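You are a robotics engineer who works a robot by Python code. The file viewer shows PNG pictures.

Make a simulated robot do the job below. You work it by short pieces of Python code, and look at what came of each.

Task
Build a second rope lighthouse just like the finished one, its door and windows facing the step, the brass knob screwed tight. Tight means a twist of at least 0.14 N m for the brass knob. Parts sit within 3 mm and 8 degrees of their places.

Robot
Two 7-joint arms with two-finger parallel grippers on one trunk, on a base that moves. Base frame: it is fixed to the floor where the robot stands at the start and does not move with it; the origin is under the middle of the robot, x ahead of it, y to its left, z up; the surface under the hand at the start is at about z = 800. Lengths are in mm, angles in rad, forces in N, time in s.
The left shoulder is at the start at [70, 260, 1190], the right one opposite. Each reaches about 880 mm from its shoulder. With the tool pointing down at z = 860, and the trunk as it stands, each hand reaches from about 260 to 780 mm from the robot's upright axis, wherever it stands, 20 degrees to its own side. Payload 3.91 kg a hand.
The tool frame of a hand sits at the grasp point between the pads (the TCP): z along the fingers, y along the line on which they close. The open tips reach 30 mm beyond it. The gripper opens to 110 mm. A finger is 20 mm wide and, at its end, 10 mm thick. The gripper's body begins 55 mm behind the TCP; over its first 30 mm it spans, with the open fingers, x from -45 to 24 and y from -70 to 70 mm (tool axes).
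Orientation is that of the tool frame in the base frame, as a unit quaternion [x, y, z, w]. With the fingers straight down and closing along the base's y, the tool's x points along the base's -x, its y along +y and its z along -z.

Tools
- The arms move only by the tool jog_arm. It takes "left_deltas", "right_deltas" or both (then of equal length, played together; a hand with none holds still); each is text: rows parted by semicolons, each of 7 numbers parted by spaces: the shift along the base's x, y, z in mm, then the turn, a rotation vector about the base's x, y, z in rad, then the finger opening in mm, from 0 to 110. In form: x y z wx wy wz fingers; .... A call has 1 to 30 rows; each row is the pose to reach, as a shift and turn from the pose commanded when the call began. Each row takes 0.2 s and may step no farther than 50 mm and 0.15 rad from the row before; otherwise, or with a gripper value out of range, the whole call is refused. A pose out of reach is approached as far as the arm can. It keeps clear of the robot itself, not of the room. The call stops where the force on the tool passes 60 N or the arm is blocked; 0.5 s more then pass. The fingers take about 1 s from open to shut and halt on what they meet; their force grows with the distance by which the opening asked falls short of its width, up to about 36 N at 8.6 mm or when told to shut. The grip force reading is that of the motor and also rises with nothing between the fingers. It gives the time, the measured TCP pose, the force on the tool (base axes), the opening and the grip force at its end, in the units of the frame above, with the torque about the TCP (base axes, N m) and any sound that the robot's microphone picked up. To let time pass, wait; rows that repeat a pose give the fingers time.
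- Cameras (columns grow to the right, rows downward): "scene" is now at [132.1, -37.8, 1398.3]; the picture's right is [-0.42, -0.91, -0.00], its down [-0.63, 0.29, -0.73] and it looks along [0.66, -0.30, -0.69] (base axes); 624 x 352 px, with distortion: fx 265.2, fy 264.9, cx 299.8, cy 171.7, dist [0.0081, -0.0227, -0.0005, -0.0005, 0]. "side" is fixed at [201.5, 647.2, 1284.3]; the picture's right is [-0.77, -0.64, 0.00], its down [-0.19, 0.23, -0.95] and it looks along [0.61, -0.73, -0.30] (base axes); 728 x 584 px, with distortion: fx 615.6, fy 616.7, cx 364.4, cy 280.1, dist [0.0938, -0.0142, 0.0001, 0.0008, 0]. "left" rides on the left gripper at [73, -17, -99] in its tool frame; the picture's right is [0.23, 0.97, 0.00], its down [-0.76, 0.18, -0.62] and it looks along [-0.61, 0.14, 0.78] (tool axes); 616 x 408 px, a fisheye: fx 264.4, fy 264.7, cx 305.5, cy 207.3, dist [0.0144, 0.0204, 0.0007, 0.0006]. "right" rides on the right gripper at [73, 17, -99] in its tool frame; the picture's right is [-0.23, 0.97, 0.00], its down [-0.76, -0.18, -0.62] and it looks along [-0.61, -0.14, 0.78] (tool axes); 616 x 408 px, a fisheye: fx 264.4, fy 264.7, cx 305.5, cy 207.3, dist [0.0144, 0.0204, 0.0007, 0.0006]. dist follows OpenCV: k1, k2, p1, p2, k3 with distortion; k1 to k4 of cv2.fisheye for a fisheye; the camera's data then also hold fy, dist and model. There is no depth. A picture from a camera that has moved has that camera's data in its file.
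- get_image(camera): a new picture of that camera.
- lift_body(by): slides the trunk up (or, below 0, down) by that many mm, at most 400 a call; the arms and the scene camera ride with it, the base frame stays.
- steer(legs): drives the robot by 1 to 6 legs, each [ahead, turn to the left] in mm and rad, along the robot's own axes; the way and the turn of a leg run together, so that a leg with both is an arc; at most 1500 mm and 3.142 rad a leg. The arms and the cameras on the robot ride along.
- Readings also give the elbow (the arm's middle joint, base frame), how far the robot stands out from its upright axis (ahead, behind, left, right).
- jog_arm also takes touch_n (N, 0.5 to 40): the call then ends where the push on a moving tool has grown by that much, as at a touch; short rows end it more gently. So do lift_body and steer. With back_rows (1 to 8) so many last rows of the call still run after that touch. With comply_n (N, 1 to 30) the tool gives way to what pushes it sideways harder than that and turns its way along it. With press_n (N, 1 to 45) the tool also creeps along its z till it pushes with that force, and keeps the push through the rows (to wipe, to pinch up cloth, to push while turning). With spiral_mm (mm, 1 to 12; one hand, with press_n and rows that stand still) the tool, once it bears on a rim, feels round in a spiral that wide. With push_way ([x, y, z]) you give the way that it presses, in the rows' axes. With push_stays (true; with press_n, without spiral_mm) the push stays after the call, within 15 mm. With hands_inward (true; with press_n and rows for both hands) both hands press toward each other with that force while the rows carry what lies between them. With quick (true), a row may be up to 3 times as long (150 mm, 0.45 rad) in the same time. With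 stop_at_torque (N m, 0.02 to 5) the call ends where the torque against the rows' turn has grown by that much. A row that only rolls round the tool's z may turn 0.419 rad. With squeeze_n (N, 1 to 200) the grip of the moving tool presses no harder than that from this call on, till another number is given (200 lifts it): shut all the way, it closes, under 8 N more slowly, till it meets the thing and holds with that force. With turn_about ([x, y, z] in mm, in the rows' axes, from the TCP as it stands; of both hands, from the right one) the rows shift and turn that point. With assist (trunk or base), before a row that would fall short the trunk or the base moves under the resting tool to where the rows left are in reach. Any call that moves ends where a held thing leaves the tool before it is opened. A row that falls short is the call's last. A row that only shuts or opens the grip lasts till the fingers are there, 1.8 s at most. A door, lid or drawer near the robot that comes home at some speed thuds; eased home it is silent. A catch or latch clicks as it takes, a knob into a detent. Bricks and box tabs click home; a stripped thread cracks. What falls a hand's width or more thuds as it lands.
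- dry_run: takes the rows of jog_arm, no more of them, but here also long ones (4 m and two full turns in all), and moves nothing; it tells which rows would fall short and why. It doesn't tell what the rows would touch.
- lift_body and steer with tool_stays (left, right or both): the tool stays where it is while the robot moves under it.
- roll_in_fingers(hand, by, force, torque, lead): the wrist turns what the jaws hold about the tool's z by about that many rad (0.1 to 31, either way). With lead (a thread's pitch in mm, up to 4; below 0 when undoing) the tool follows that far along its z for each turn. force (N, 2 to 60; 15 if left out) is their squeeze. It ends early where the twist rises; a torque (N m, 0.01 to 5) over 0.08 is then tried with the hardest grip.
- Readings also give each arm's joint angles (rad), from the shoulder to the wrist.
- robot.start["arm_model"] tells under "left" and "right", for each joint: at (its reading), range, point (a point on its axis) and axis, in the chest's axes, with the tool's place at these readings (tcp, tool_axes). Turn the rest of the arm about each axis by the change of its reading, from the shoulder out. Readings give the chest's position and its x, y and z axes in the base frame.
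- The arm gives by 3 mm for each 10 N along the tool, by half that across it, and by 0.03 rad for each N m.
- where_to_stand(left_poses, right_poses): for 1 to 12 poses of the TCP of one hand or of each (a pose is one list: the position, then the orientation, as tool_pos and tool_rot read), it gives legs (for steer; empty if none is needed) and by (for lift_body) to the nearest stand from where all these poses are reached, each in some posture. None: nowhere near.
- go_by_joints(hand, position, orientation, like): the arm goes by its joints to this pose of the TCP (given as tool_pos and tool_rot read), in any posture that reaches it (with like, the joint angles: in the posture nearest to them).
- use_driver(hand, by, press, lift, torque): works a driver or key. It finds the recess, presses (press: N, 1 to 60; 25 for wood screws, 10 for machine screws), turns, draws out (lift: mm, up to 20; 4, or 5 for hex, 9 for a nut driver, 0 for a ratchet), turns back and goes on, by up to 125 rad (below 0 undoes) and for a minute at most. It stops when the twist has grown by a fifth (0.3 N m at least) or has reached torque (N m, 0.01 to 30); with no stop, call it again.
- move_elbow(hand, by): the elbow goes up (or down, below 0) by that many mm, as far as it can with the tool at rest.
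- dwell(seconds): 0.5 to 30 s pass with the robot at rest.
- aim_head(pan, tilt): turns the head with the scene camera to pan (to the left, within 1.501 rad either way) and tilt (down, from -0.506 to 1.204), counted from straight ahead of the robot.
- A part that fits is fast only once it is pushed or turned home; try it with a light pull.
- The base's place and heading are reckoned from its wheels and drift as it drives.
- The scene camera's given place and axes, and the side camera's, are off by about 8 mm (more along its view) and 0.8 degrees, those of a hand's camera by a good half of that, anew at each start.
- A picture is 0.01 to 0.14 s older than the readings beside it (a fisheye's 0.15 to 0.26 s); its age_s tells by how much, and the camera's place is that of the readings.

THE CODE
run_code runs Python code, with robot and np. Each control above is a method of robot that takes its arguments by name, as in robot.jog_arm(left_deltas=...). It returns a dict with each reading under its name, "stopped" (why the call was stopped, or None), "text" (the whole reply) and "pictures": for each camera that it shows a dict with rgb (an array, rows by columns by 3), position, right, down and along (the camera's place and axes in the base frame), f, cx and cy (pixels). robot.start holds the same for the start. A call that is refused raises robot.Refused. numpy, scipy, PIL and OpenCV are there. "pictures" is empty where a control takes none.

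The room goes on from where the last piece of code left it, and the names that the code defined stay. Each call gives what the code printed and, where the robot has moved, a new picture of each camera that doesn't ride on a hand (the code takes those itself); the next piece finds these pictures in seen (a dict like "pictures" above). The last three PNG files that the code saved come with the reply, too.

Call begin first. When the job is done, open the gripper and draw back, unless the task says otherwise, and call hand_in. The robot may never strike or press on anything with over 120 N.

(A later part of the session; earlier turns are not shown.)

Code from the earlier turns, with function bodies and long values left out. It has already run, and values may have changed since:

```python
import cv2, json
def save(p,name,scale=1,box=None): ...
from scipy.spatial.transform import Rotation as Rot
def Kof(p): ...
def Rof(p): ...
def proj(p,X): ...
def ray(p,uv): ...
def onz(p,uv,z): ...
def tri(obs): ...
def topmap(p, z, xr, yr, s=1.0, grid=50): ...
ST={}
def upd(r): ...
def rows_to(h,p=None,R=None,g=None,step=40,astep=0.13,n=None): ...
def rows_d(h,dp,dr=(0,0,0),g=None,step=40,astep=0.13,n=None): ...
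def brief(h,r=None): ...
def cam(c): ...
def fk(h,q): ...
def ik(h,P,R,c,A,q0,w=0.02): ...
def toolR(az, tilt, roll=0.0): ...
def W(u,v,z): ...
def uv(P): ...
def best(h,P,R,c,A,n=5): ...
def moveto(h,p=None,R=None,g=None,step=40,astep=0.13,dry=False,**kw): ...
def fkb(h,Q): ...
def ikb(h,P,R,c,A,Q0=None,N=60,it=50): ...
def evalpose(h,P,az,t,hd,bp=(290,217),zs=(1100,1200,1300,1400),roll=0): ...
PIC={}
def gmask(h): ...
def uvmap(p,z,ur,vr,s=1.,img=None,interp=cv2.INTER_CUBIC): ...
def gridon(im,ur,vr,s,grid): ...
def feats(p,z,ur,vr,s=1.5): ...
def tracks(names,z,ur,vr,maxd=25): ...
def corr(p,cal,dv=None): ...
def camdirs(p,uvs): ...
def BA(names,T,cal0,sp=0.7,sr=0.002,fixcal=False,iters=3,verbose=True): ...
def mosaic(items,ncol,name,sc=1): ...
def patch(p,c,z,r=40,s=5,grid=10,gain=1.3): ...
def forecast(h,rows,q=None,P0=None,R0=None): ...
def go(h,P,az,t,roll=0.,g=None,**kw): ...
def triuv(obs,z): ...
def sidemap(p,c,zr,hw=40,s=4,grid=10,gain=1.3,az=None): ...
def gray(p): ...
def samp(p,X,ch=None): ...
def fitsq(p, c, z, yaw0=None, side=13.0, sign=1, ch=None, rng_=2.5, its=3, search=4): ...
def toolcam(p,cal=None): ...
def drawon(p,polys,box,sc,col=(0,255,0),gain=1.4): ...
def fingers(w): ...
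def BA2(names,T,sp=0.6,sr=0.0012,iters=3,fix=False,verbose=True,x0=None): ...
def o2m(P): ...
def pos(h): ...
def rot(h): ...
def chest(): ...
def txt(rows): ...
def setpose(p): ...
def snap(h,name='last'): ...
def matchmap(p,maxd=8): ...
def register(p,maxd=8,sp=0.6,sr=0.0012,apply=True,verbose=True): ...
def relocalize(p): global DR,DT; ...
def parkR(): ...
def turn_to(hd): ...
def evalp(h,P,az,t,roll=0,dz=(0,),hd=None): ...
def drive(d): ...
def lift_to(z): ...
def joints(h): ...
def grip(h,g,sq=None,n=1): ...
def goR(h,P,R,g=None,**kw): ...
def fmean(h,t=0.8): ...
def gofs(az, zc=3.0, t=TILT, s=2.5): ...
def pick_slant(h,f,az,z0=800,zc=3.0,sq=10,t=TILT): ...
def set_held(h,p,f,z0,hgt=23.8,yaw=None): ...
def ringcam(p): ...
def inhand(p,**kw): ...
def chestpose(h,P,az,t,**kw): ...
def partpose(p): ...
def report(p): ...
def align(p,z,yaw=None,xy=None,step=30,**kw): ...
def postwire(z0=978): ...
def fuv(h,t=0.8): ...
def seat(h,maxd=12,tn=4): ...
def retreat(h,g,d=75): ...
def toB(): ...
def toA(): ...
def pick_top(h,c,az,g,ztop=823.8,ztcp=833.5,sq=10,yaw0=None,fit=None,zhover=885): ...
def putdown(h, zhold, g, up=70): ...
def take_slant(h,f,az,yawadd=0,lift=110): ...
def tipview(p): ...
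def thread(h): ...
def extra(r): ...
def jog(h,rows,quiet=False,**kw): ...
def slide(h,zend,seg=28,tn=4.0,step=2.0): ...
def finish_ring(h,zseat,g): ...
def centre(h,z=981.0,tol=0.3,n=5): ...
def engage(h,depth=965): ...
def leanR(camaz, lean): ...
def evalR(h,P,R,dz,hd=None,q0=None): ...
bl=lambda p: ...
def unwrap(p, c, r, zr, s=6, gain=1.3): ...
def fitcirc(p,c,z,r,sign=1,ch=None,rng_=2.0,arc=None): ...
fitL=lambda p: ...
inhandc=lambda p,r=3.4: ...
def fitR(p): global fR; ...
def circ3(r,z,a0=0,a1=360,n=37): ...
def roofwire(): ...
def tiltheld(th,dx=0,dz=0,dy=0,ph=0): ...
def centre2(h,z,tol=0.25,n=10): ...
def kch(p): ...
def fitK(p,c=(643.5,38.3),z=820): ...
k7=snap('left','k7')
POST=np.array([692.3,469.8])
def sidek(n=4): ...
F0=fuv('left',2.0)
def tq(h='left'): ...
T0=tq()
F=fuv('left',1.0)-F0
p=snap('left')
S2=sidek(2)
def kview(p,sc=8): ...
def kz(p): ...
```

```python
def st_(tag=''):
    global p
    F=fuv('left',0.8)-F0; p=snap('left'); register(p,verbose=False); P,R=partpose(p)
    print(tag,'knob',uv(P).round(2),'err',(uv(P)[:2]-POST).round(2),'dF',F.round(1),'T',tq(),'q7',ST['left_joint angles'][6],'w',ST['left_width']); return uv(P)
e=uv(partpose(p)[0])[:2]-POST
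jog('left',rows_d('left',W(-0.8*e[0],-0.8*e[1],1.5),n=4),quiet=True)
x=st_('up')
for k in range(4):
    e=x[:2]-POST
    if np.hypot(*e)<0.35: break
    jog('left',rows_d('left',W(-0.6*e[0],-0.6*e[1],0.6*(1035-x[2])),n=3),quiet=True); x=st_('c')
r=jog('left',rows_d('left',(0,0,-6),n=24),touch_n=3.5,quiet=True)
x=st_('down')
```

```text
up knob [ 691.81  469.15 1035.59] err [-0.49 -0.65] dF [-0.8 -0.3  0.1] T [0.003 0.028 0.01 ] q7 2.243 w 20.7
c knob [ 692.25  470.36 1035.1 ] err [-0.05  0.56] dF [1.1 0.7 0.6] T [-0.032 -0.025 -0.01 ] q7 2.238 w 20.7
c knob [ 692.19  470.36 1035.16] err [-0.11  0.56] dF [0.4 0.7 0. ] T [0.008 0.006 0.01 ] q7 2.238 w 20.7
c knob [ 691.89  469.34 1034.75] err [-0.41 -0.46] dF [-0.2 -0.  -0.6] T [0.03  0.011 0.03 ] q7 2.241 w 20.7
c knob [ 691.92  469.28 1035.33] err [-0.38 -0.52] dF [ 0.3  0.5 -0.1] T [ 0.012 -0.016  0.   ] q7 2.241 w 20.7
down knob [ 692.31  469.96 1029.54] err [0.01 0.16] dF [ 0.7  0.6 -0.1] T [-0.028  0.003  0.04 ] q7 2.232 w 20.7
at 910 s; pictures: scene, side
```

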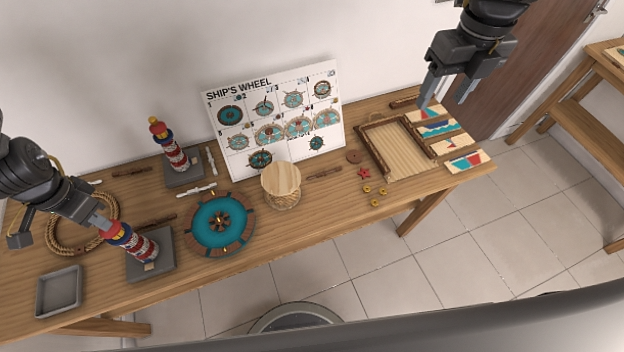

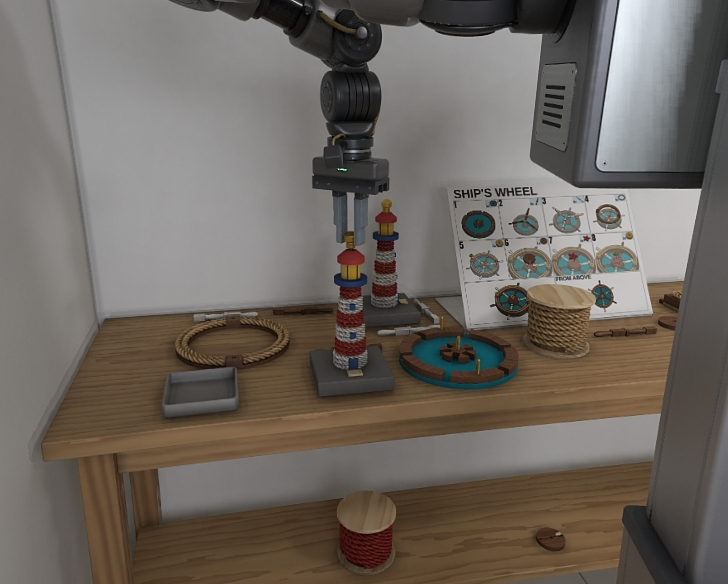

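```python
r=jog('left',rows_d('left',(0,0,-6),n=24),touch_n=3.0,quiet=True)
x=st_('down')
S3=sidek(2)
save(np.clip(S3*1.5,0,255).astype(np.uint8),'c.png',16,(330,215,375,265))
mosaic([kz(PIC['k8']),kz(p)],2,'a.png')
```

```text
STOP stopped in row 3 (left hand): the force on the tool changed by as much as w [ 693.5  469.9 1064.7] [-0.6, -0.2, -2.1]
down knob [ 692.38  469.93 1028.79] err [0.08 0.13] dF [-0.3  0.8 -0.7] T [ 0.028 -0.003  0.02 ] q7 2.232 w 20.7
at 912 s; pictures: scene, side, c.png, a.png
```

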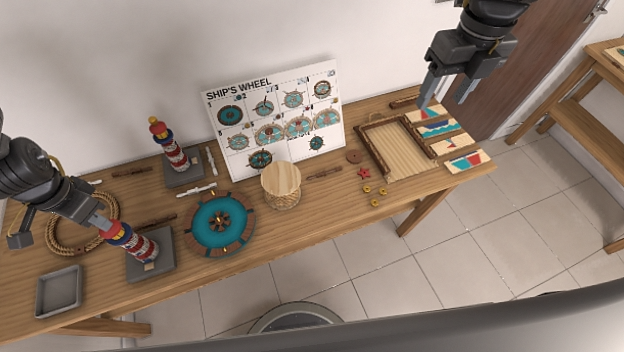

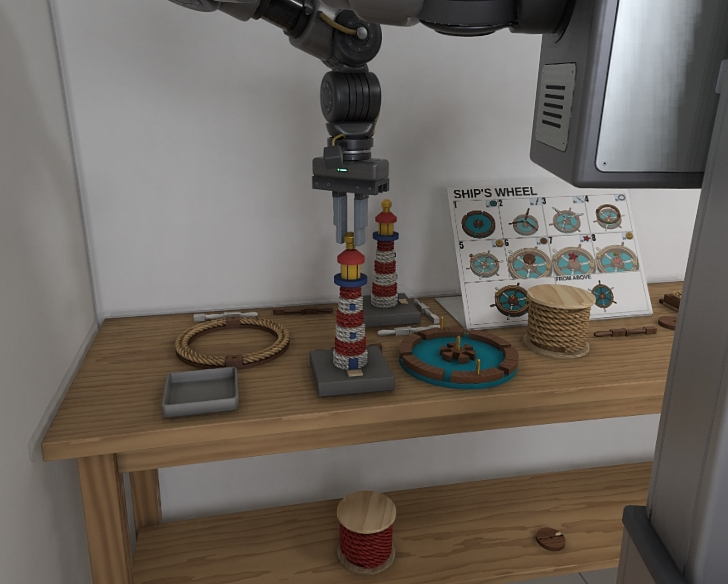

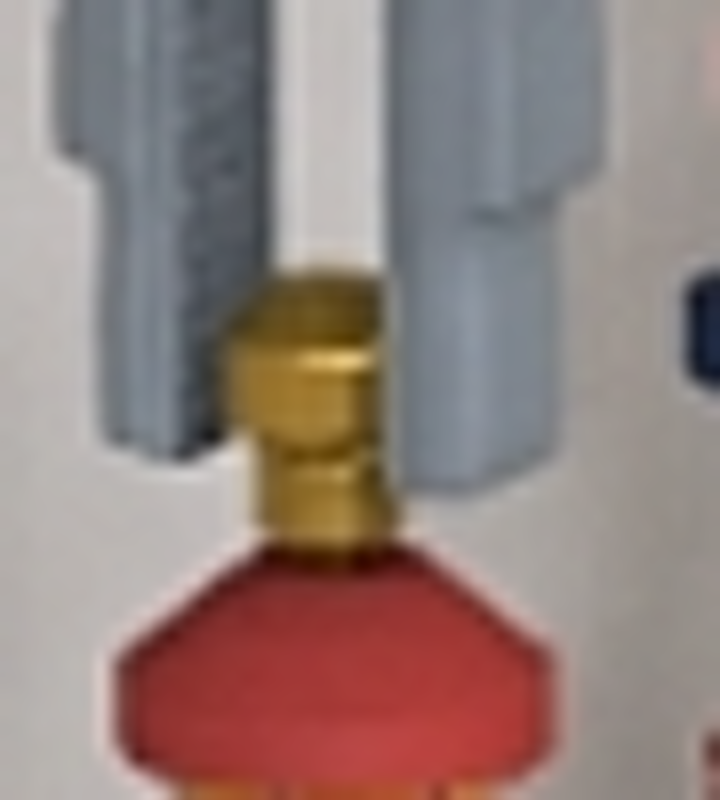

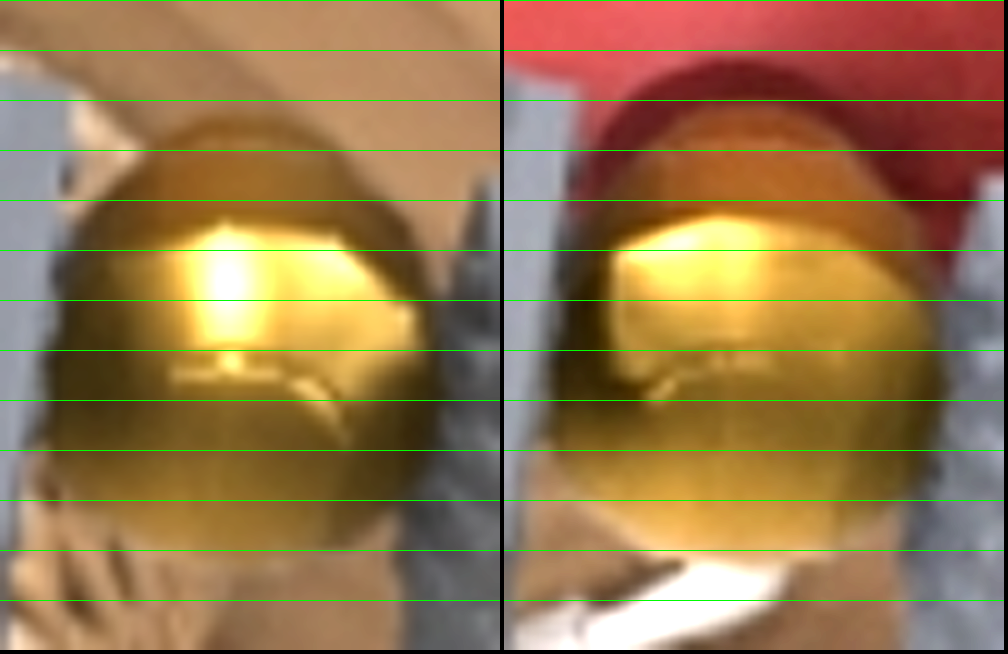

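```python
BEF={'side':sidek(4),'left':p}
def turnk(a,press=2.5,sat=0.08,astep=0.15,dz=0.):
    P,R=partpose(p); ta=(P-p['tp'])
    kw=dict(stop_at_torque=sat,turn_about=[float(ta[0]),float(ta[1]),0.])
    if press: kw['press_n']=press
    r=jog('left',rows_d('left',(0,0,dz),(0,0,-a),astep=astep),quiet=True,**kw)
    print('end F',uv(np.array(ST['left_force'])).round(1),'T',tq(),'z',ST['left_tool_pos'][2]); return r
r=turnk(0.75); x=st_('t')
if not r['stopped']:
    r=turnk(0.75); x=st_('t')
print(r['text'][:300])
save(p,'a.png',1.5)
```

```text
end F [-0.7 -2.1  2.2] T [ 0.014 -0.002  0.07 ] z 1064.6
t knob [ 692.24  469.66 1028.92] err [-0.06 -0.14] dF [-2.2 -1.4  3.4] T [-0.019 -0.04  -0.01 ] q7 1.477 w 20.7
end F [-1.4 -2.6  2.5] T [-0.06  -0.021  0.04 ] z 1064.5
t knob [ 692.62  469.42 1029.2 ] err [ 0.32 -0.38] dF [-1.2 -1.8  3.9] T [-0.075 -0.034 -0.05 ] q7 0.719 w 20.7
time: 916.8
left_tool_pos: [834.3, -56.6, 1064.5]
left_tool_rot: [0.991, 0.137, -0.003, 0.0]
left_force: [-2.7, -1.2, 2.5]
left_wrist_torque: [-0.06, 0.02, 0.04]
left_width: 20.7
left_grasp_force: 20.8
left_joint angles: [1.789, 1.079, -2.089, 2.238, -1.244, -0.113, 0.721]
left_elbow: [920.4, 148.5,
at 918 s; pictures: scene, side, a.png
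```

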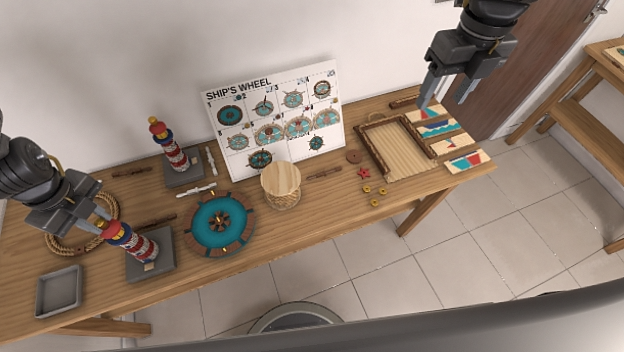

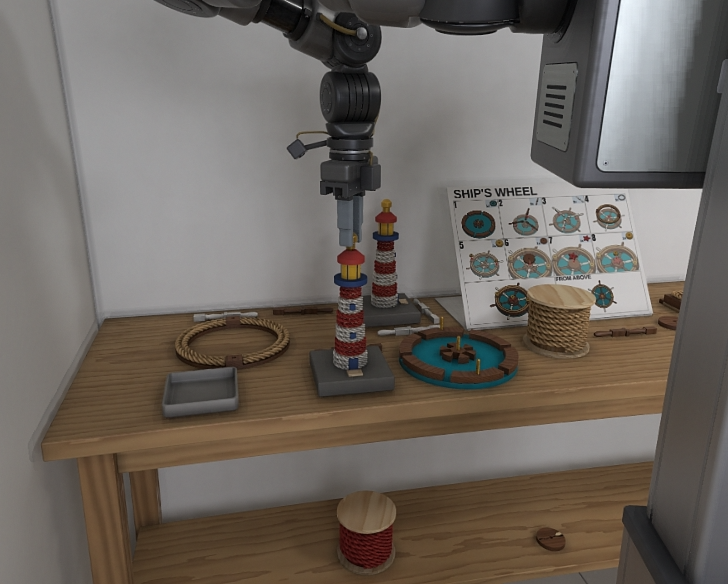

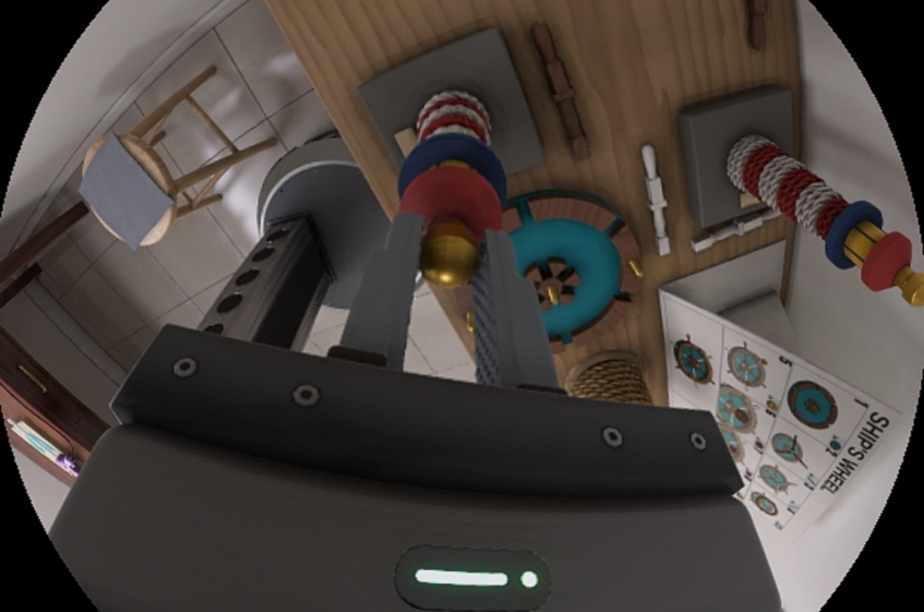

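```python
def turnk(a,press=2.5,sat=0.08,astep=0.15,dz=0.,d=(0,0)):
    P,R=partpose(p); ta=(P-p['tp'])
    kw=dict(stop_at_torque=sat,turn_about=[float(ta[0]),float(ta[1]),0.])
    if press: kw['press_n']=press
    r=jog('left',rows_d('left',W(d[0],d[1],dz),(0,0,-a),astep=astep),quiet=True,**kw)
    print('end F',uv(np.array(ST['left_force'])).round(1),'T',tq(),'z',ST['left_tool_pos'][2]); return r
def latF(): 
    return (uv(np.array(ST['left_mean force']))-F0)[:2]
for k in range(4):
    f_=latF(); r=turnk(0.8,d=np.clip(0.1*f_,-0.4,0.4)); x=st_('t')
    if r['stopped']: break
save(p,'a.png',1.5)
S4=sidek(2)
save(np.clip(S4*1.5,0,255).astype(np.uint8),'c.png',16,(330,215,375,265))
```

```text
end F [-2.8 -1.7  2.4] T [0.066 0.077 0.   ] z 1064.3
t knob [ 693.05  469.57 1028.95] err [ 0.75 -0.23] dF [-2.8 -1.6  2.8] T [ 0.042  0.109 -0.04 ] q7 -0.08 w 20.7
end F [-2.7  1.3  4. ] T [-0.036 -0.003  0.01 ] z 1064.2
t knob [ 692.66  469.45 1028.93] err [ 0.36 -0.35] dF [-1.9  0.6  2.9] T [-0.026  0.017  0.01 ] q7 -0.873 w 20.7
end F [0.3 1.9 1.1] T [0.033 0.039 0.01 ] z 1064.6
t knob [ 692.25  469.16 1028.02] err [-0.05 -0.64] dF [0.4 3.7 2.1] T [ 0.017 -0.038 -0.02 ] q7 -1.655 w 20.7
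end F [-1.   2.3  0. ] T [ 0.039 -0.033  0.05 ] z 1064.4
t knob [ 692.04  469.13 1028.35] err [-0.26 -0.67] dF [1.  3.6 1. ] T [ 0.064 -0.001 -0.03 ] q7 -2.464 w 20.7
at 930 s; pictures: scene, side, a.png, c.png
```

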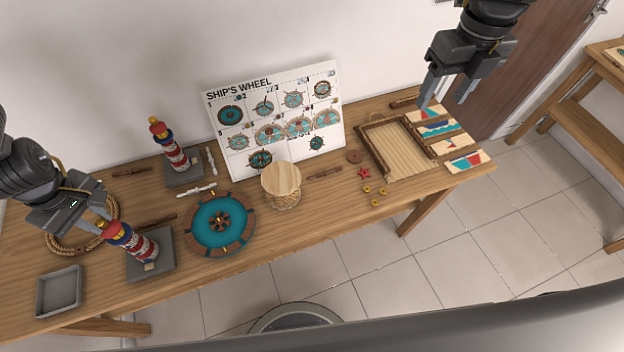

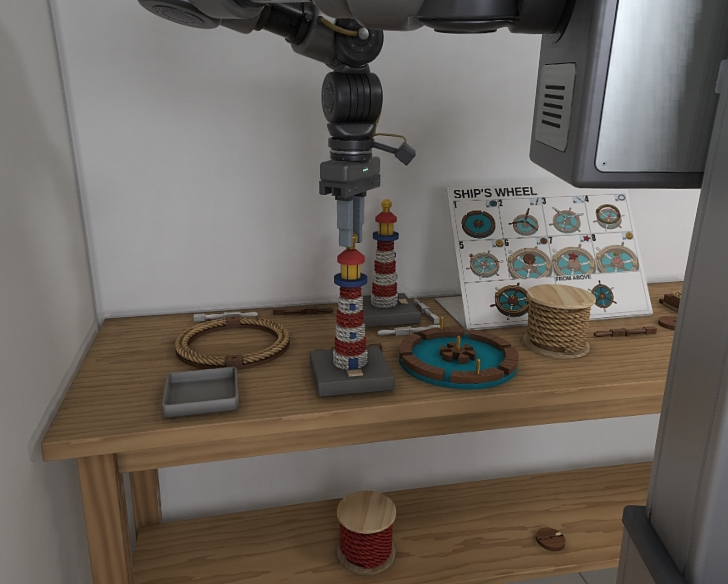

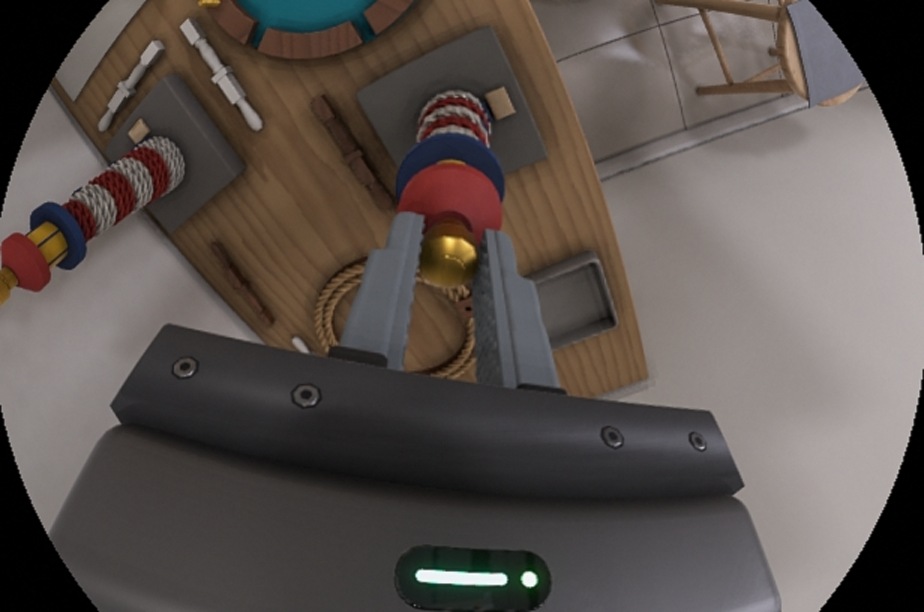

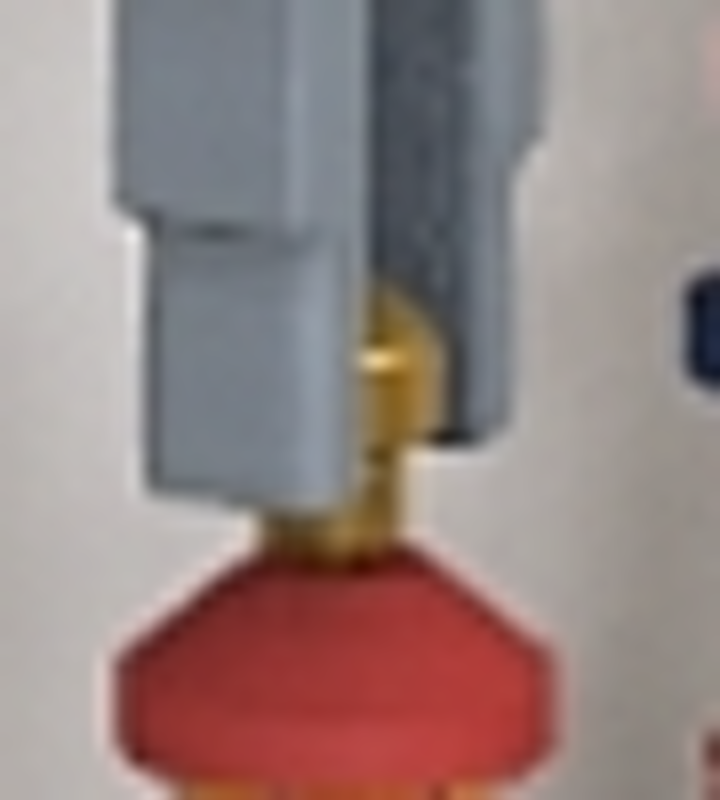

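```python
jog('left',rows_d('left',W(0.1,0.45,0),n=3),quiet=True); x=st_('eased')
r=jog('left',rows_d('left',(0,0,2.0),n=12),touch_n=3.5,quiet=True); x=st_('pull')
print(r['stopped'])
```

```text
eased knob [ 691.97  469.19 1028.43] err [-0.33 -0.61] dF [-0.2  0.9  3.7] T [ 0.042 -0.005  0.01 ] q7 -2.466 w 20.7
pull knob [ 691.83  469.04 1027.31] err [-0.47 -0.76] dF [-1.9 -1.  -1.9] T [-0.024 -0.018 -0.02 ] q7 -2.466 w 20.7
None
at 937 s; pictures: scene, side
```

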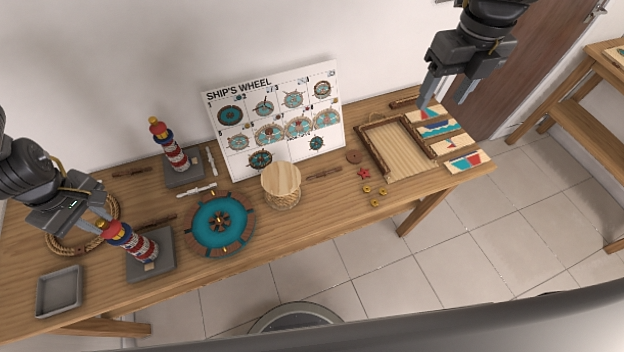

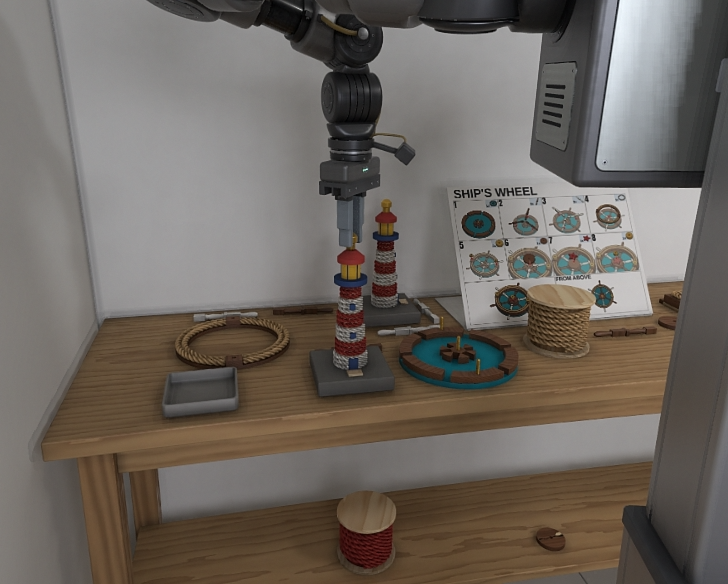

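```python
jog('left',rows_d('left',W(-0.2,-0.1,-0.7),n=3),quiet=True); x=st_('neutral')
grip('left',36)
def back(a):
    jog('left',rows_d('left',(0,0,0),(0,0,a),astep=0.3),quiet=True)
back(4.712); x=st_('open')
S5=sidek(3)
save(np.clip(S5*1.5,0,255).astype(np.uint8),'c.png',16,(330,215,375,265))
mosaic([kz(PIC['k8']),kz(p)],2,'a.png')
for z in (1047,1048,1049): print(z,fitK(p,POST,z).round(2))
print(uv(p['tp']).round(2))
```

```text
neutral knob [ 691.87  469.22 1027.32] err [-0.43 -0.58] dF [-0.8  0.4 -2.5] T [-0.028  0.003 -0.03 ] q7 -2.466 w 20.7
grip left w 35.7 gf 0.0 F [0.1, -0.4, 0.0]
open knob [ 691.67  469.23 1028.94] err [-0.63 -0.57] dF [ 0.3  0.5 -0.1] T [-0.008 -0.006  0.02 ] q7 2.257 w 35.7
1047 [692.23 469.79   0.    21.35   0.51]
1048 [691.68 470.09   0.    21.16   0.5 ]
1049 [691.12 470.38   0.    20.98   0.5 ]
[ 691.01  469.33 1064.24]
at 945 s; pictures: scene, side, c.png, a.png
```

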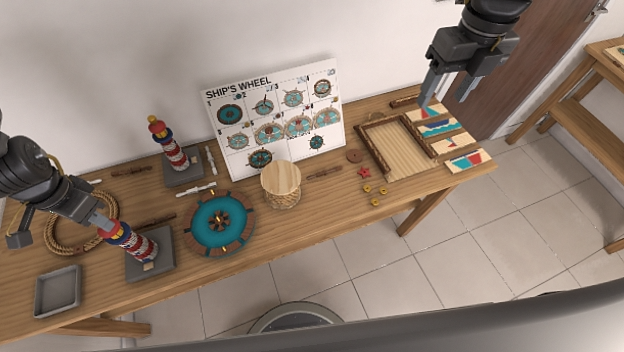

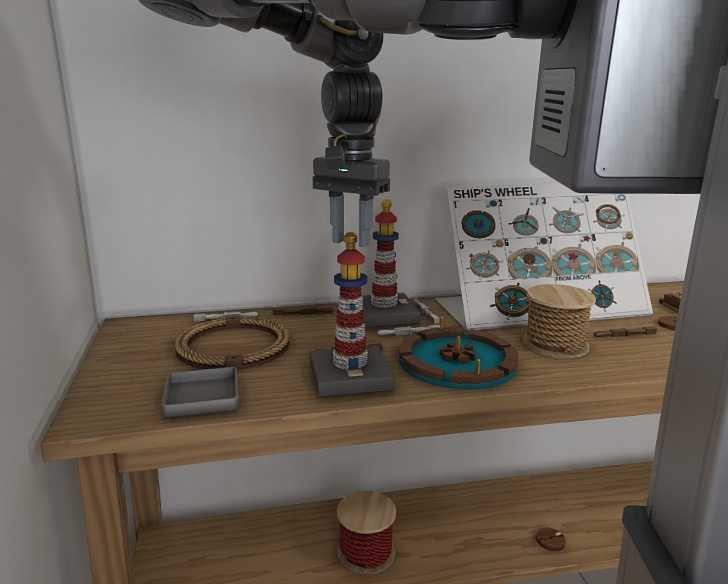

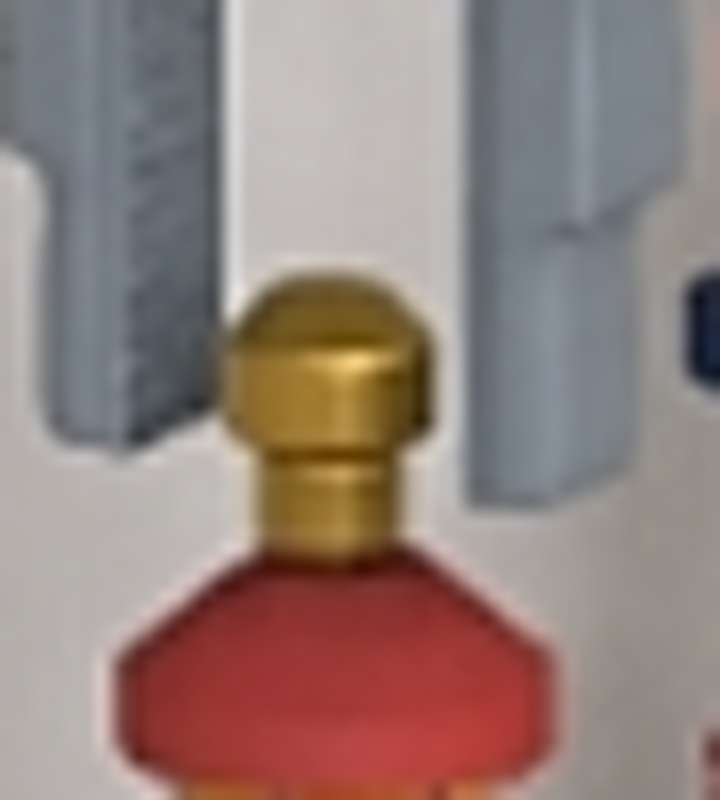

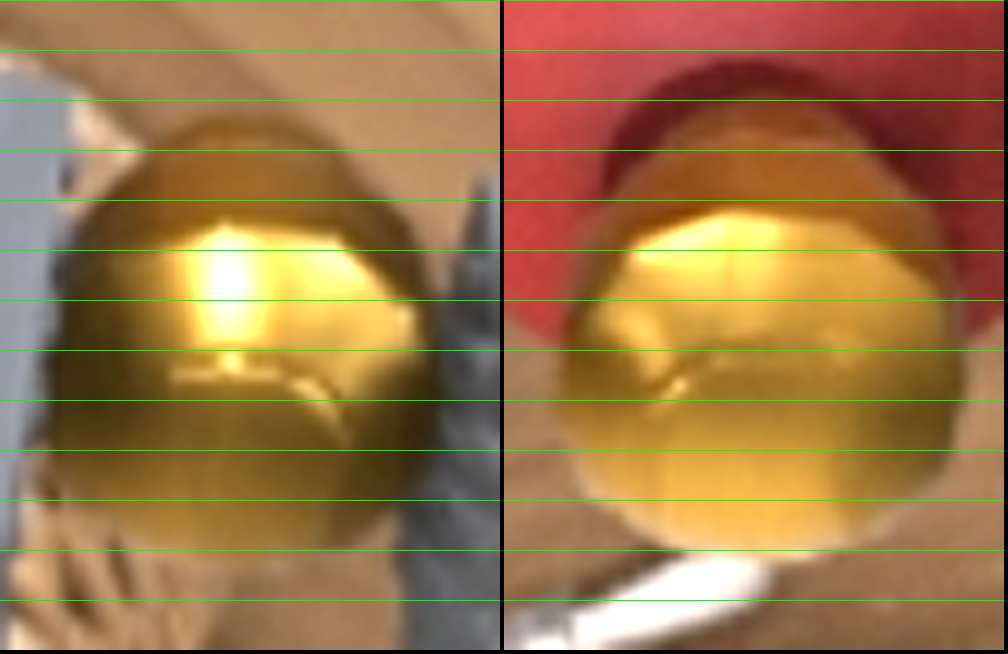

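```python
AX=np.array([692.2,469.7])
def centreT(z,tol=0.35,n=4):
    global p
    for k in range(n):
        e=uv(p['tp'])-np.r_[AX,z]; dr=Rot.align_vectors([[0,0,-1]],[p['tR'].apply([0,0,1])])[0].as_rotvec()
        if np.hypot(*e[:2])<tol and abs(e[2])<1: break
        jog('left',rows_d('left',W(*(-0.7*e)),0.7*dr,n=3),quiet=True); p=snap('left'); register(p,verbose=False)
    print('tcp',uv(p['tp']).round(2),'lean deg',np.degrees(uv(p['tR'].apply([0,0,1]))[:2]).round(2))
def ktop(S):
    # sub-pixel row of the knob's top in the side picture
    c=S[226:240,350:352,2].mean(1); bg=c[:4].mean(); lo=c[-4:].min(); f=np.clip((c-lo)/(bg-lo),0,1)
    return 226+f[:10].sum()
print([round(ktop(S),2) for S in (S5,)])
centreT(1063.5)
grip('left',0,15); x=st_('shut')
for k in range(3):
    f_=latF(); r=jog('left',rows_d('left',W(*np.clip(0.1*f_,-0.4,0.4),0),(0,0,-1.571),astep=0.2),quiet=True,press_n=2,stop_at_torque=0.08); x=st_('t')
    if r['stopped']: break
if not r['stopped']:
    grip('left',36); back(4.713); x=st_('open'); S6=sidek(3); print(ktop(S6))
    save(np.clip(S6*1.5,0,255).astype(np.uint8),'c.png',16,(330,215,375,265))
```

```text
[np.float64(232.69)]
tcp [ 692.14  469.36 1063.32] lean deg [ 0.06 -0.04]
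grip left w 20.9 gf 13.0 F [1.2, 1.3, 0.0]
shut knob [ 692.86  470.07 1027.5 ] err [0.56 0.27] dF [-0.6  2.7  1.3] T [0.016 0.012 0.03 ] q7 2.255 w 21.1
t knob [ 692.41  469.78 1026.59] err [ 0.11 -0.02] dF [-0.2 -0.   5. ] T [0.016 0.012 0.01 ] q7 0.668 w 21.1
t knob [ 692.27  468.89 1027.03] err [-0.03 -0.91] dF [0.6 0.4 1.4] T [-0.009  0.044 -0.01 ] q7 -0.894 w 21.1
t knob [ 691.55  468.95 1027.52] err [-0.75 -0.85] dF [-0.2  1.4  3.2] T [ 0.024  0.018 -0.01 ] q7 -2.468 w 21.1
grip left w 36.0 gf 0.2 F [0.3, -0.2, -0.9]
open knob [ 692.42  470.38 1026.05] err [0.12 0.58] dF [-0.2 -0.  -0.1] T [ 0.014 -0.002 -0.01 ] q7 2.253 w 36.0
233.22725611983924
at 965 s; pictures: scene, side, c.png
```

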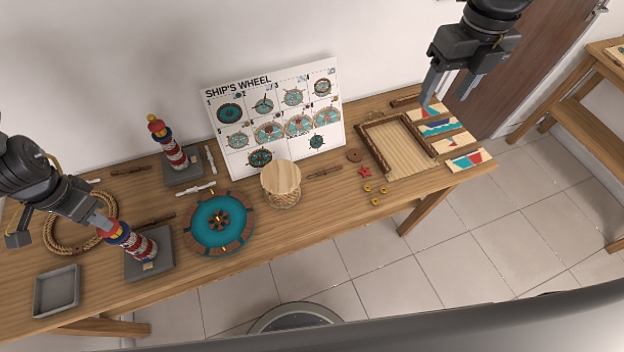

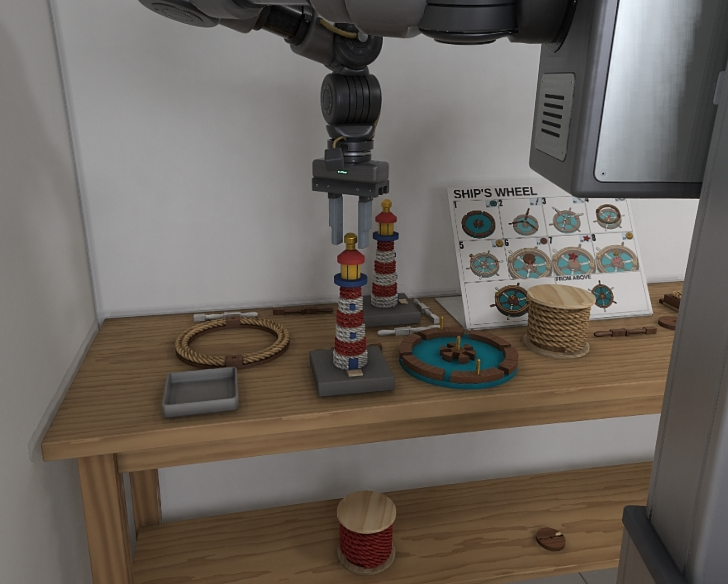

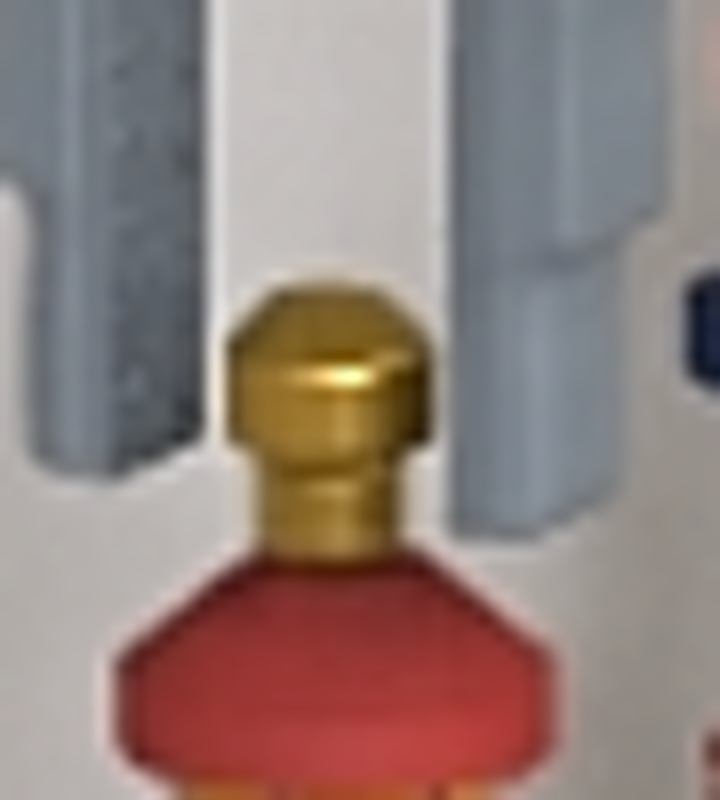

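```python
ZT=1062.6
def stroke():
    global ZT,r,x
    centreT(ZT)
    grip('left',0,15); x=st_('shut'); a0=ST['left_joint angles'][6]
    for k in range(3):
        f_=latF(); r=jog('left',rows_d('left',W(*np.clip(0.1*f_,-0.4,0.4),0),(0,0,-1.571),astep=0.12),quiet=True,press_n=2,stop_at_torque=0.07); print('  endT',tq()); x=st_('t')
        if r['stopped']: print(r['stopped']); return False
    grip('left',36); back(4.713); x=st_('open'); S=sidek(3); print('ktop',ktop(S)); ZT-=0.75
    return True
for i in range(2):
    if not stroke(): break
S6=sidek(3); save(np.clip(S6*1.5,0,255).astype(np.uint8),'c.png',16,(330,215,375,265))
```

```text
tcp [ 692.16  470.34 1062.77] lean deg [0.1  0.05]
grip left w 21.1 gf 12.9 F [-0.9, 0.8, 2.0]
shut knob [ 692.67  469.69 1028.36] err [ 0.37 -0.11] dF [0.  0.  1.1] T [0.032 0.025 0.07 ] q7 2.257 w 21.1
  endT [0.021 0.054 0.   ]
t knob [ 692.99  469.12 1027.7 ] err [ 0.69 -0.68] dF [-0.2  1.   4.1] T [0.013 0.048 0.   ] q7 0.682 w 21.1
  endT [-0.003  0.036  0.03 ]
t knob [ 692.6   469.59 1026.97] err [ 0.3  -0.21] dF [0.  0.6 1. ] T [-0.008 -0.006 -0.02 ] q7 -0.888 w 21.1
  endT [0.016 0.012 0.   ]
t knob [ 692.39  468.68 1026.2 ] err [ 0.09 -1.12] dF [-0.   0.2  0.6] T [ 0.006 -0.008 -0.01 ] q7 -2.459 w 21.1
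grip left w 36.2 gf 0.1 F [-0.1, 0.1, -0.3]
open knob [ 692.83  470.16 1026.42] err [0.53 0.36] dF [0.1 0.2 0. ] T [0.01 0.02 0.  ] q7 2.244 w 36.2
ktop 233.54948301329395
tcp [ 692.05  469.65 1061.6 ] lean deg [-0.38 -0.31]
grip left w 21.4 gf 13.2 F [-0.9, 0.0, 0.5]
shut knob [ 692.63  468.87 1027.28] err [ 0.33 -0.93] dF [0.7 0.4 2. ] T [ 0.001 -0.05  -0.01 ] q7 2.234 w 21.0
  endT [-0.062  0.015  0.02 ]
t knob [ 691.79  468.47 1027.29] err [-0.51 -1.33] dF [-3.3 -1.5 -0.2] T [-0.128  0.001  0.   ] q7 0.67 w 21.1
  endT [0.029 0.061 0.04 ]
t knob [ 692.14  470.31 1026.03] err [-0.16  0.51] dF [-0.4  2.8  0.6] T [-0.004  0.022  0.02 ] q7 -0.887 w 21.2
  endT [ 0.014 -0.002  0.04 ]
t knob [ 693.27  469.55 1024.12] err [ 0.97 -0.25] dF [1.3 2.5 1.7] T [-0.033 -0.039  0.   ] q7 -2.473 w 21.2
grip left w 36.0 gf 0.1 F [-0.3, 1.2, 0.7]
open knob [ 692.7   469.62 1025.56] err [ 0.4  -0.18] dF [-0.6  1.1  0.3] T [-0.006  0.008  0.01 ] q7 2.253 w 36.0
ktop 234.10393258426967
at 1018 s; pictures: scene, side, c.png
```

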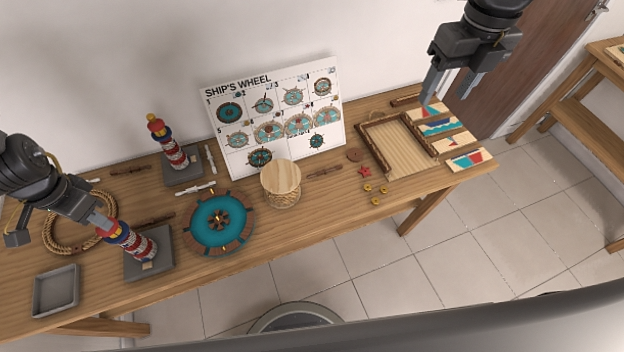

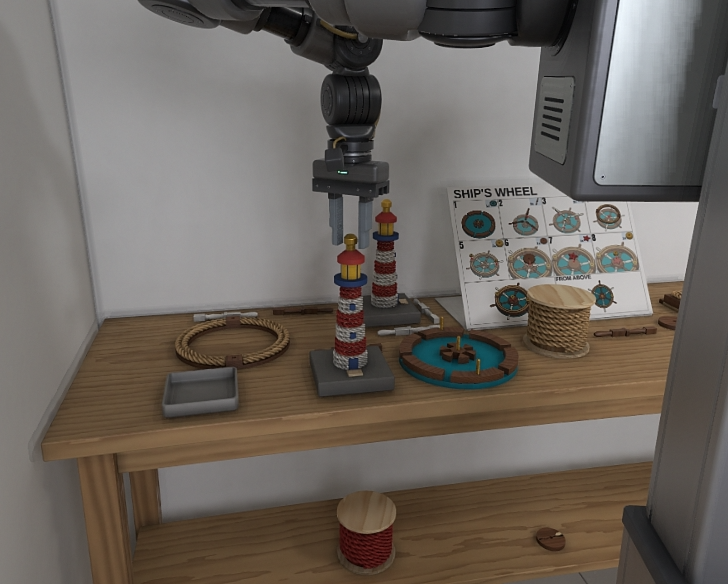

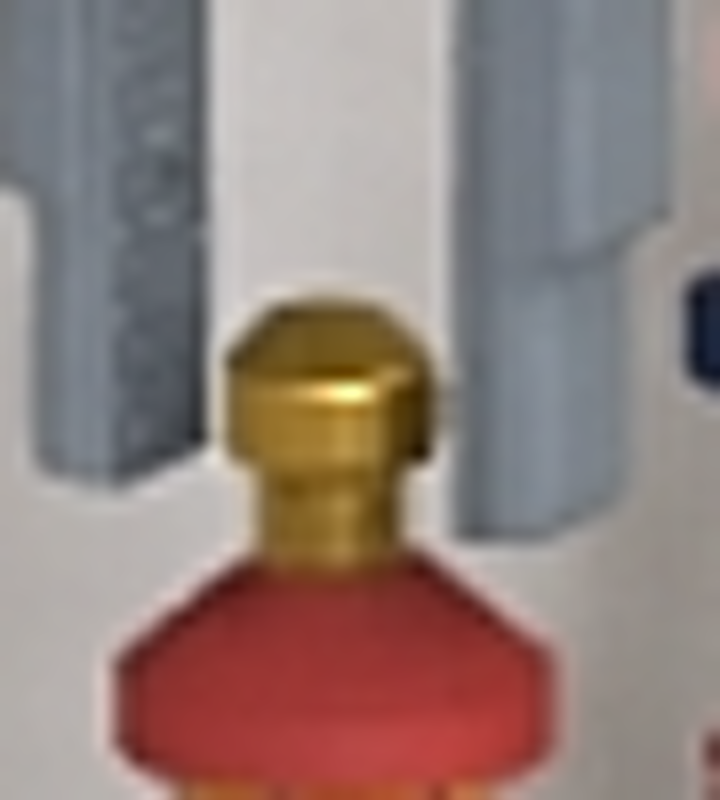

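```python
print(ST['chest position'],ST['right_tool_pos'],uv(ST['left_elbow']))
for i in range(2):
    if not stroke(): break
S6=sidek(3); save(np.clip(S6*1.5,0,255).astype(np.uint8),'c.png',16,(330,215,375,265))
```

```text
[295.3, 2.5, 1368.5] [348.9, -552.5, 1256.2] [ 630.433  684.946 1392.1  ]
tcp [ 692.3   469.69 1060.86] lean deg [-0.22 -0.02]
grip left w 21.1 gf 13.3 F [-0.2, 0.4, -0.9]
shut knob [ 692.64  469.79 1025.11] err [ 0.34 -0.01] dF [-1.  -0.9  0.2] T [ 0.009 -0.044  0.05 ] q7 2.253 w 20.7
  endT [-0.006  0.008  0.01 ]
t knob [ 692.82  469.57 1024.13] err [ 0.52 -0.23] dF [0.4 2.4 4.8] T [ 0.026 -0.017  0.03 ] q7 0.679 w 20.7
  endT [ 0.042 -0.005  0.05 ]
t knob [ 692.79  468.97 1023.73] err [ 0.49 -0.83] dF [-0.8  0.8  0.6] T [-0.002 -0.014  0.01 ] q7 -0.887 w 20.7
  endT [ 0.018 -0.024  0.06 ]
t knob [ 692.33  469.82 1023.74] err [0.03 0.02] dF [-0.7  0.4  1. ] T [-0.018  0.024 -0.01 ] q7 -2.459 w 20.7
grip left w 36.2 gf 0.1 F [0.3, 0.3, 0.2]
open knob [ 692.76  469.65 1023.02] err [ 0.46 -0.15] dF [-0.1  0.7  0.1] T [0.003 0.028 0.   ] q7 2.25 w 36.2
ktop 234.42283838015322
tcp [ 693.18  470.06 1060.33] lean deg [ 0.2  -0.21]
grip left w 21.0 gf 13.2 F [-0.2, 0.2, 0.6]
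shut knob [ 692.65  469.67 1024.73] err [ 0.35 -0.13] dF [-0.4  1.3  0.1] T [ 0.005  0.042 -0.01 ] q7 2.251 w 20.9
  STOP stopped in row 4 (left hand): the torque grew by the amount asked; the comm [ 694.3  469.3 1061.5] [0.6, -0.1, -0.4]
  endT [ 0.011  0.034 -0.02 ]
t knob [ 692.66  469.73 1025.08] err [ 0.36 -0.07] dF [-1.9  0.4  1.3] T [-0.026  0.017 -0.01 ] q7 1.963 w 20.9
stopped in row 4 (left hand): the torque grew by the amount asked; the commanded pose is now the measured one
at 1054 s; pictures: scene, side, c.png
```

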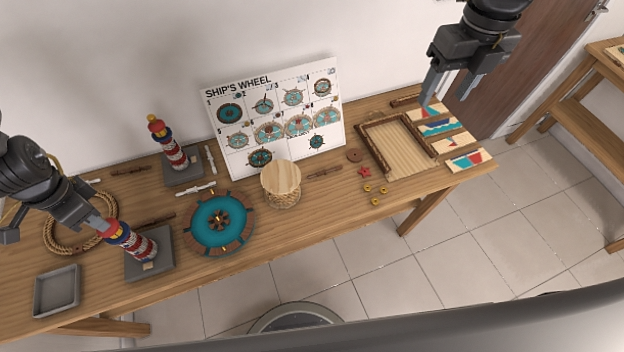

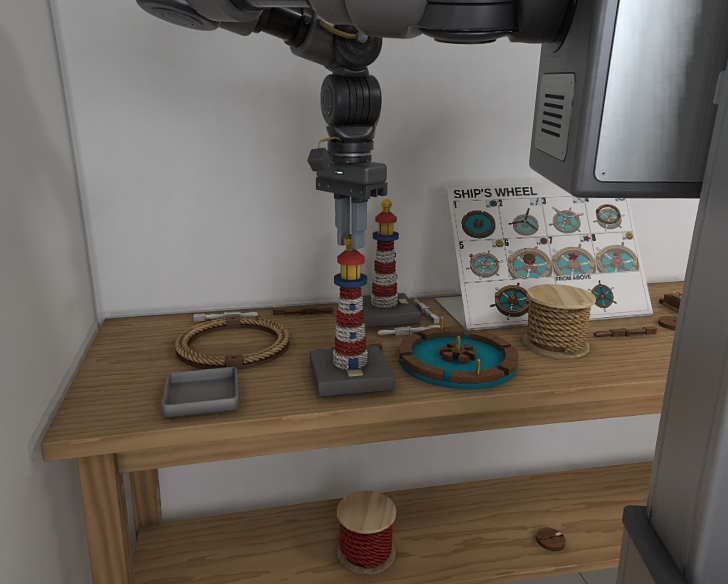

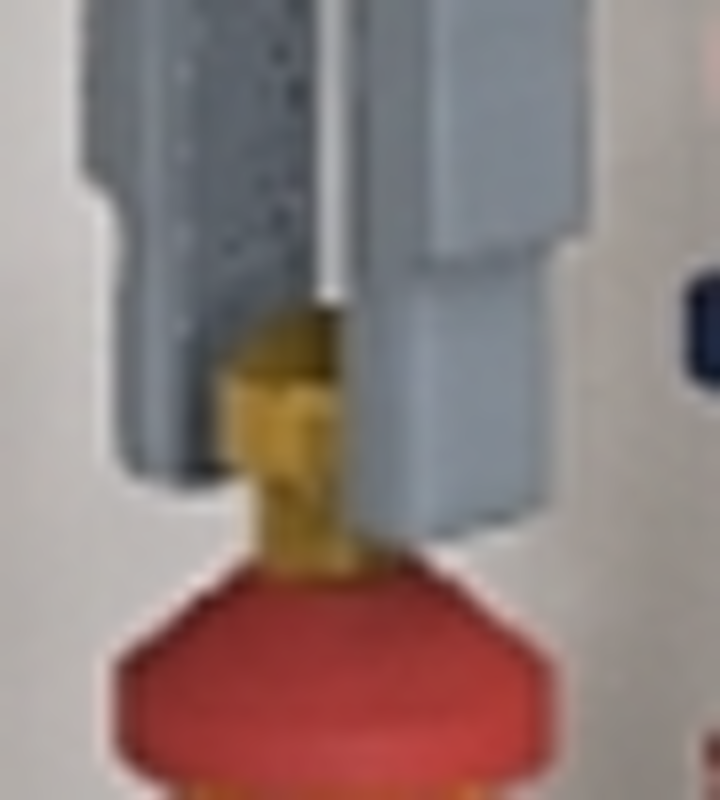

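```python
def tz(n=6):
    v=[]
    for i in range(n):
        upd(robot.dwell(seconds=0.5)); v.append(ST['left_wrist_torque'][2])
    return np.mean(v),np.std(v)
def baseshift():
    S=sidek(2).mean(2); B=BEF['side'].mean(2); out=[]
    for (x0,y0,x1,y1) in ((305,368,345,402),(362,366,400,398),(340,355,368,380),(340,300,366,340),(338,262,362,282)):
        a=B[y0:y1,x0:x1].astype(np.float32); b=S[y0:y1,x0:x1].astype(np.float32); M=np.eye(2,3,dtype=np.float32)
        try: cc,M=cv2.findTransformECC(a,b,M,cv2.MOTION_TRANSLATION,(3,50,1e-5),None,1); out.append(M[:,2].round(2).tolist())
        except Exception as e: out.append(None)
    return out
print(baseshift())
grip('left',0,200); print('Tz',np.round(tz(),3),uv(np.array(ST['left_mean force'])).round(1))
for k in range(8):
    r=jog('left',rows_d('left',(0,0,-0.016),(0,0,-0.1),n=5),quiet=True,stop_at_torque=0.12)
    t=tz(4); print(k,'q7',ST['left_joint angles'][6],'Tz',np.round(t,3),'F',uv(np.array(ST['left_mean force'])).round(1),'w',ST['left_width'])
    if r['stopped'] or t[0]>0.1: break
print(baseshift())
```

```text
[[-0.029999999329447746, -0.0], [-0.05000000074505806, -0.05999999865889549], [-0.0, -0.009999999776482582], [-0.009999999776482582, 0.019999999552965164], [-0.11999999731779099, 0.41999998688697815]]
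grip left w 20.7 gf 35.1 F [0.2, 0.6, 0.4]
Tz [0.003 0.028] [-0.4  0.1  0.4]
0 q7 1.866 Tz [0.025 0.005] F [-0.6  0.1  0.3] w 20.7
1 q7 1.763 Tz [0.032 0.034] F [-0.7 -0.1  0.3] w 20.7
2 q7 1.663 Tz [0.042 0.008] F [-0.4 -0.   0.2] w 20.7
3 q7 1.562 Tz [0.022 0.029] F [-0.6 -0.3  0.4] w 20.7
4 q7 1.461 Tz [0.018 0.011] F [-1.3  0.  -0.3] w 20.7
5 q7 1.363 Tz [0.048 0.015] F [-0.4  0.1  0.3] w 20.7
6 q7 1.265 Tz [0.047 0.038] F [-0.5  0.   0.4] w 20.7
7 q7 1.164 Tz [0.053 0.015] F [-0.7 -0.   0.2] w 20.7
[[-0.23999999463558197, 0.009999999776482582], [-0.07999999821186066, 0.17000000178813934], [-0.23000000417232513, 0.10999999940395355], [-0.23000000417232513, 0.10000000149011612], [-1.399999976158142, 0.550000011920929]]
at 1089 s; pictures: scene, side
```

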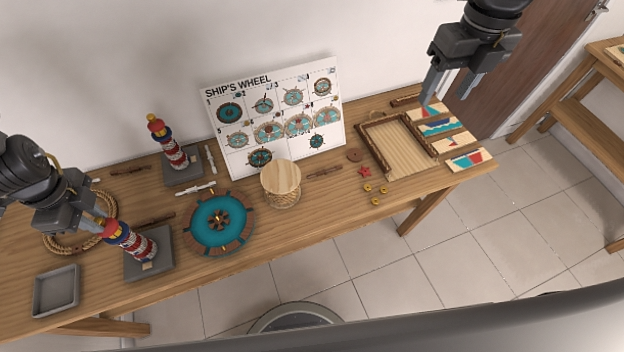

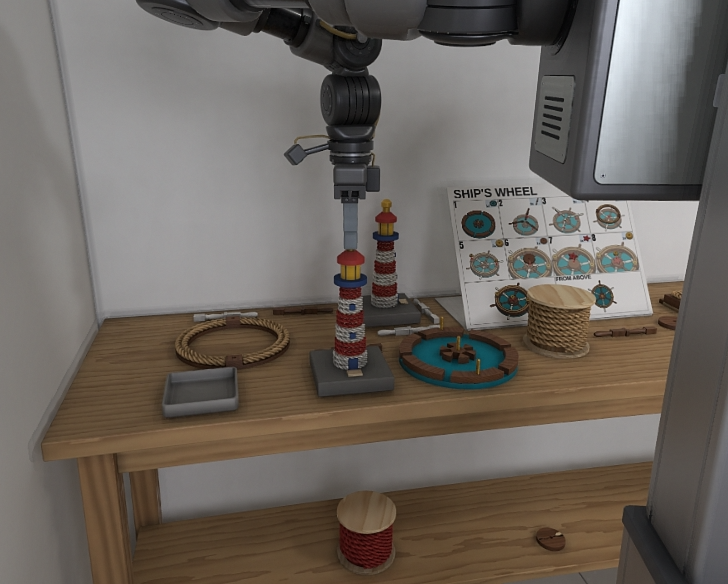

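```python
S7=sidek(4)
def crop(S,box,sc): return cv2.resize(np.clip(S*1.5,0,255).astype(np.uint8)[box[1]:box[3],box[0]:box[2]],None,fx=sc,fy=sc,interpolation=cv2.INTER_CUBIC)
mosaic([crop(S,(325,240,378,320),9) for S in (BEF['side'],S6,S7)],3,'a.png')
mosaic([crop(S,(305,310,400,400),7) for S in (BEF['side'],S7)],2,'b.png')
p=snap('left'); register(p); save(p,'c.png',4,(220,0,400,200))
```

```text
reg n 15 inl 7 med 1.33 d uvz [-0.1  -0.37  0.06] mrad [-0.4  0.5 -0.3]
at 1090 s; pictures: scene, side, a.png, b.png, c.png
```

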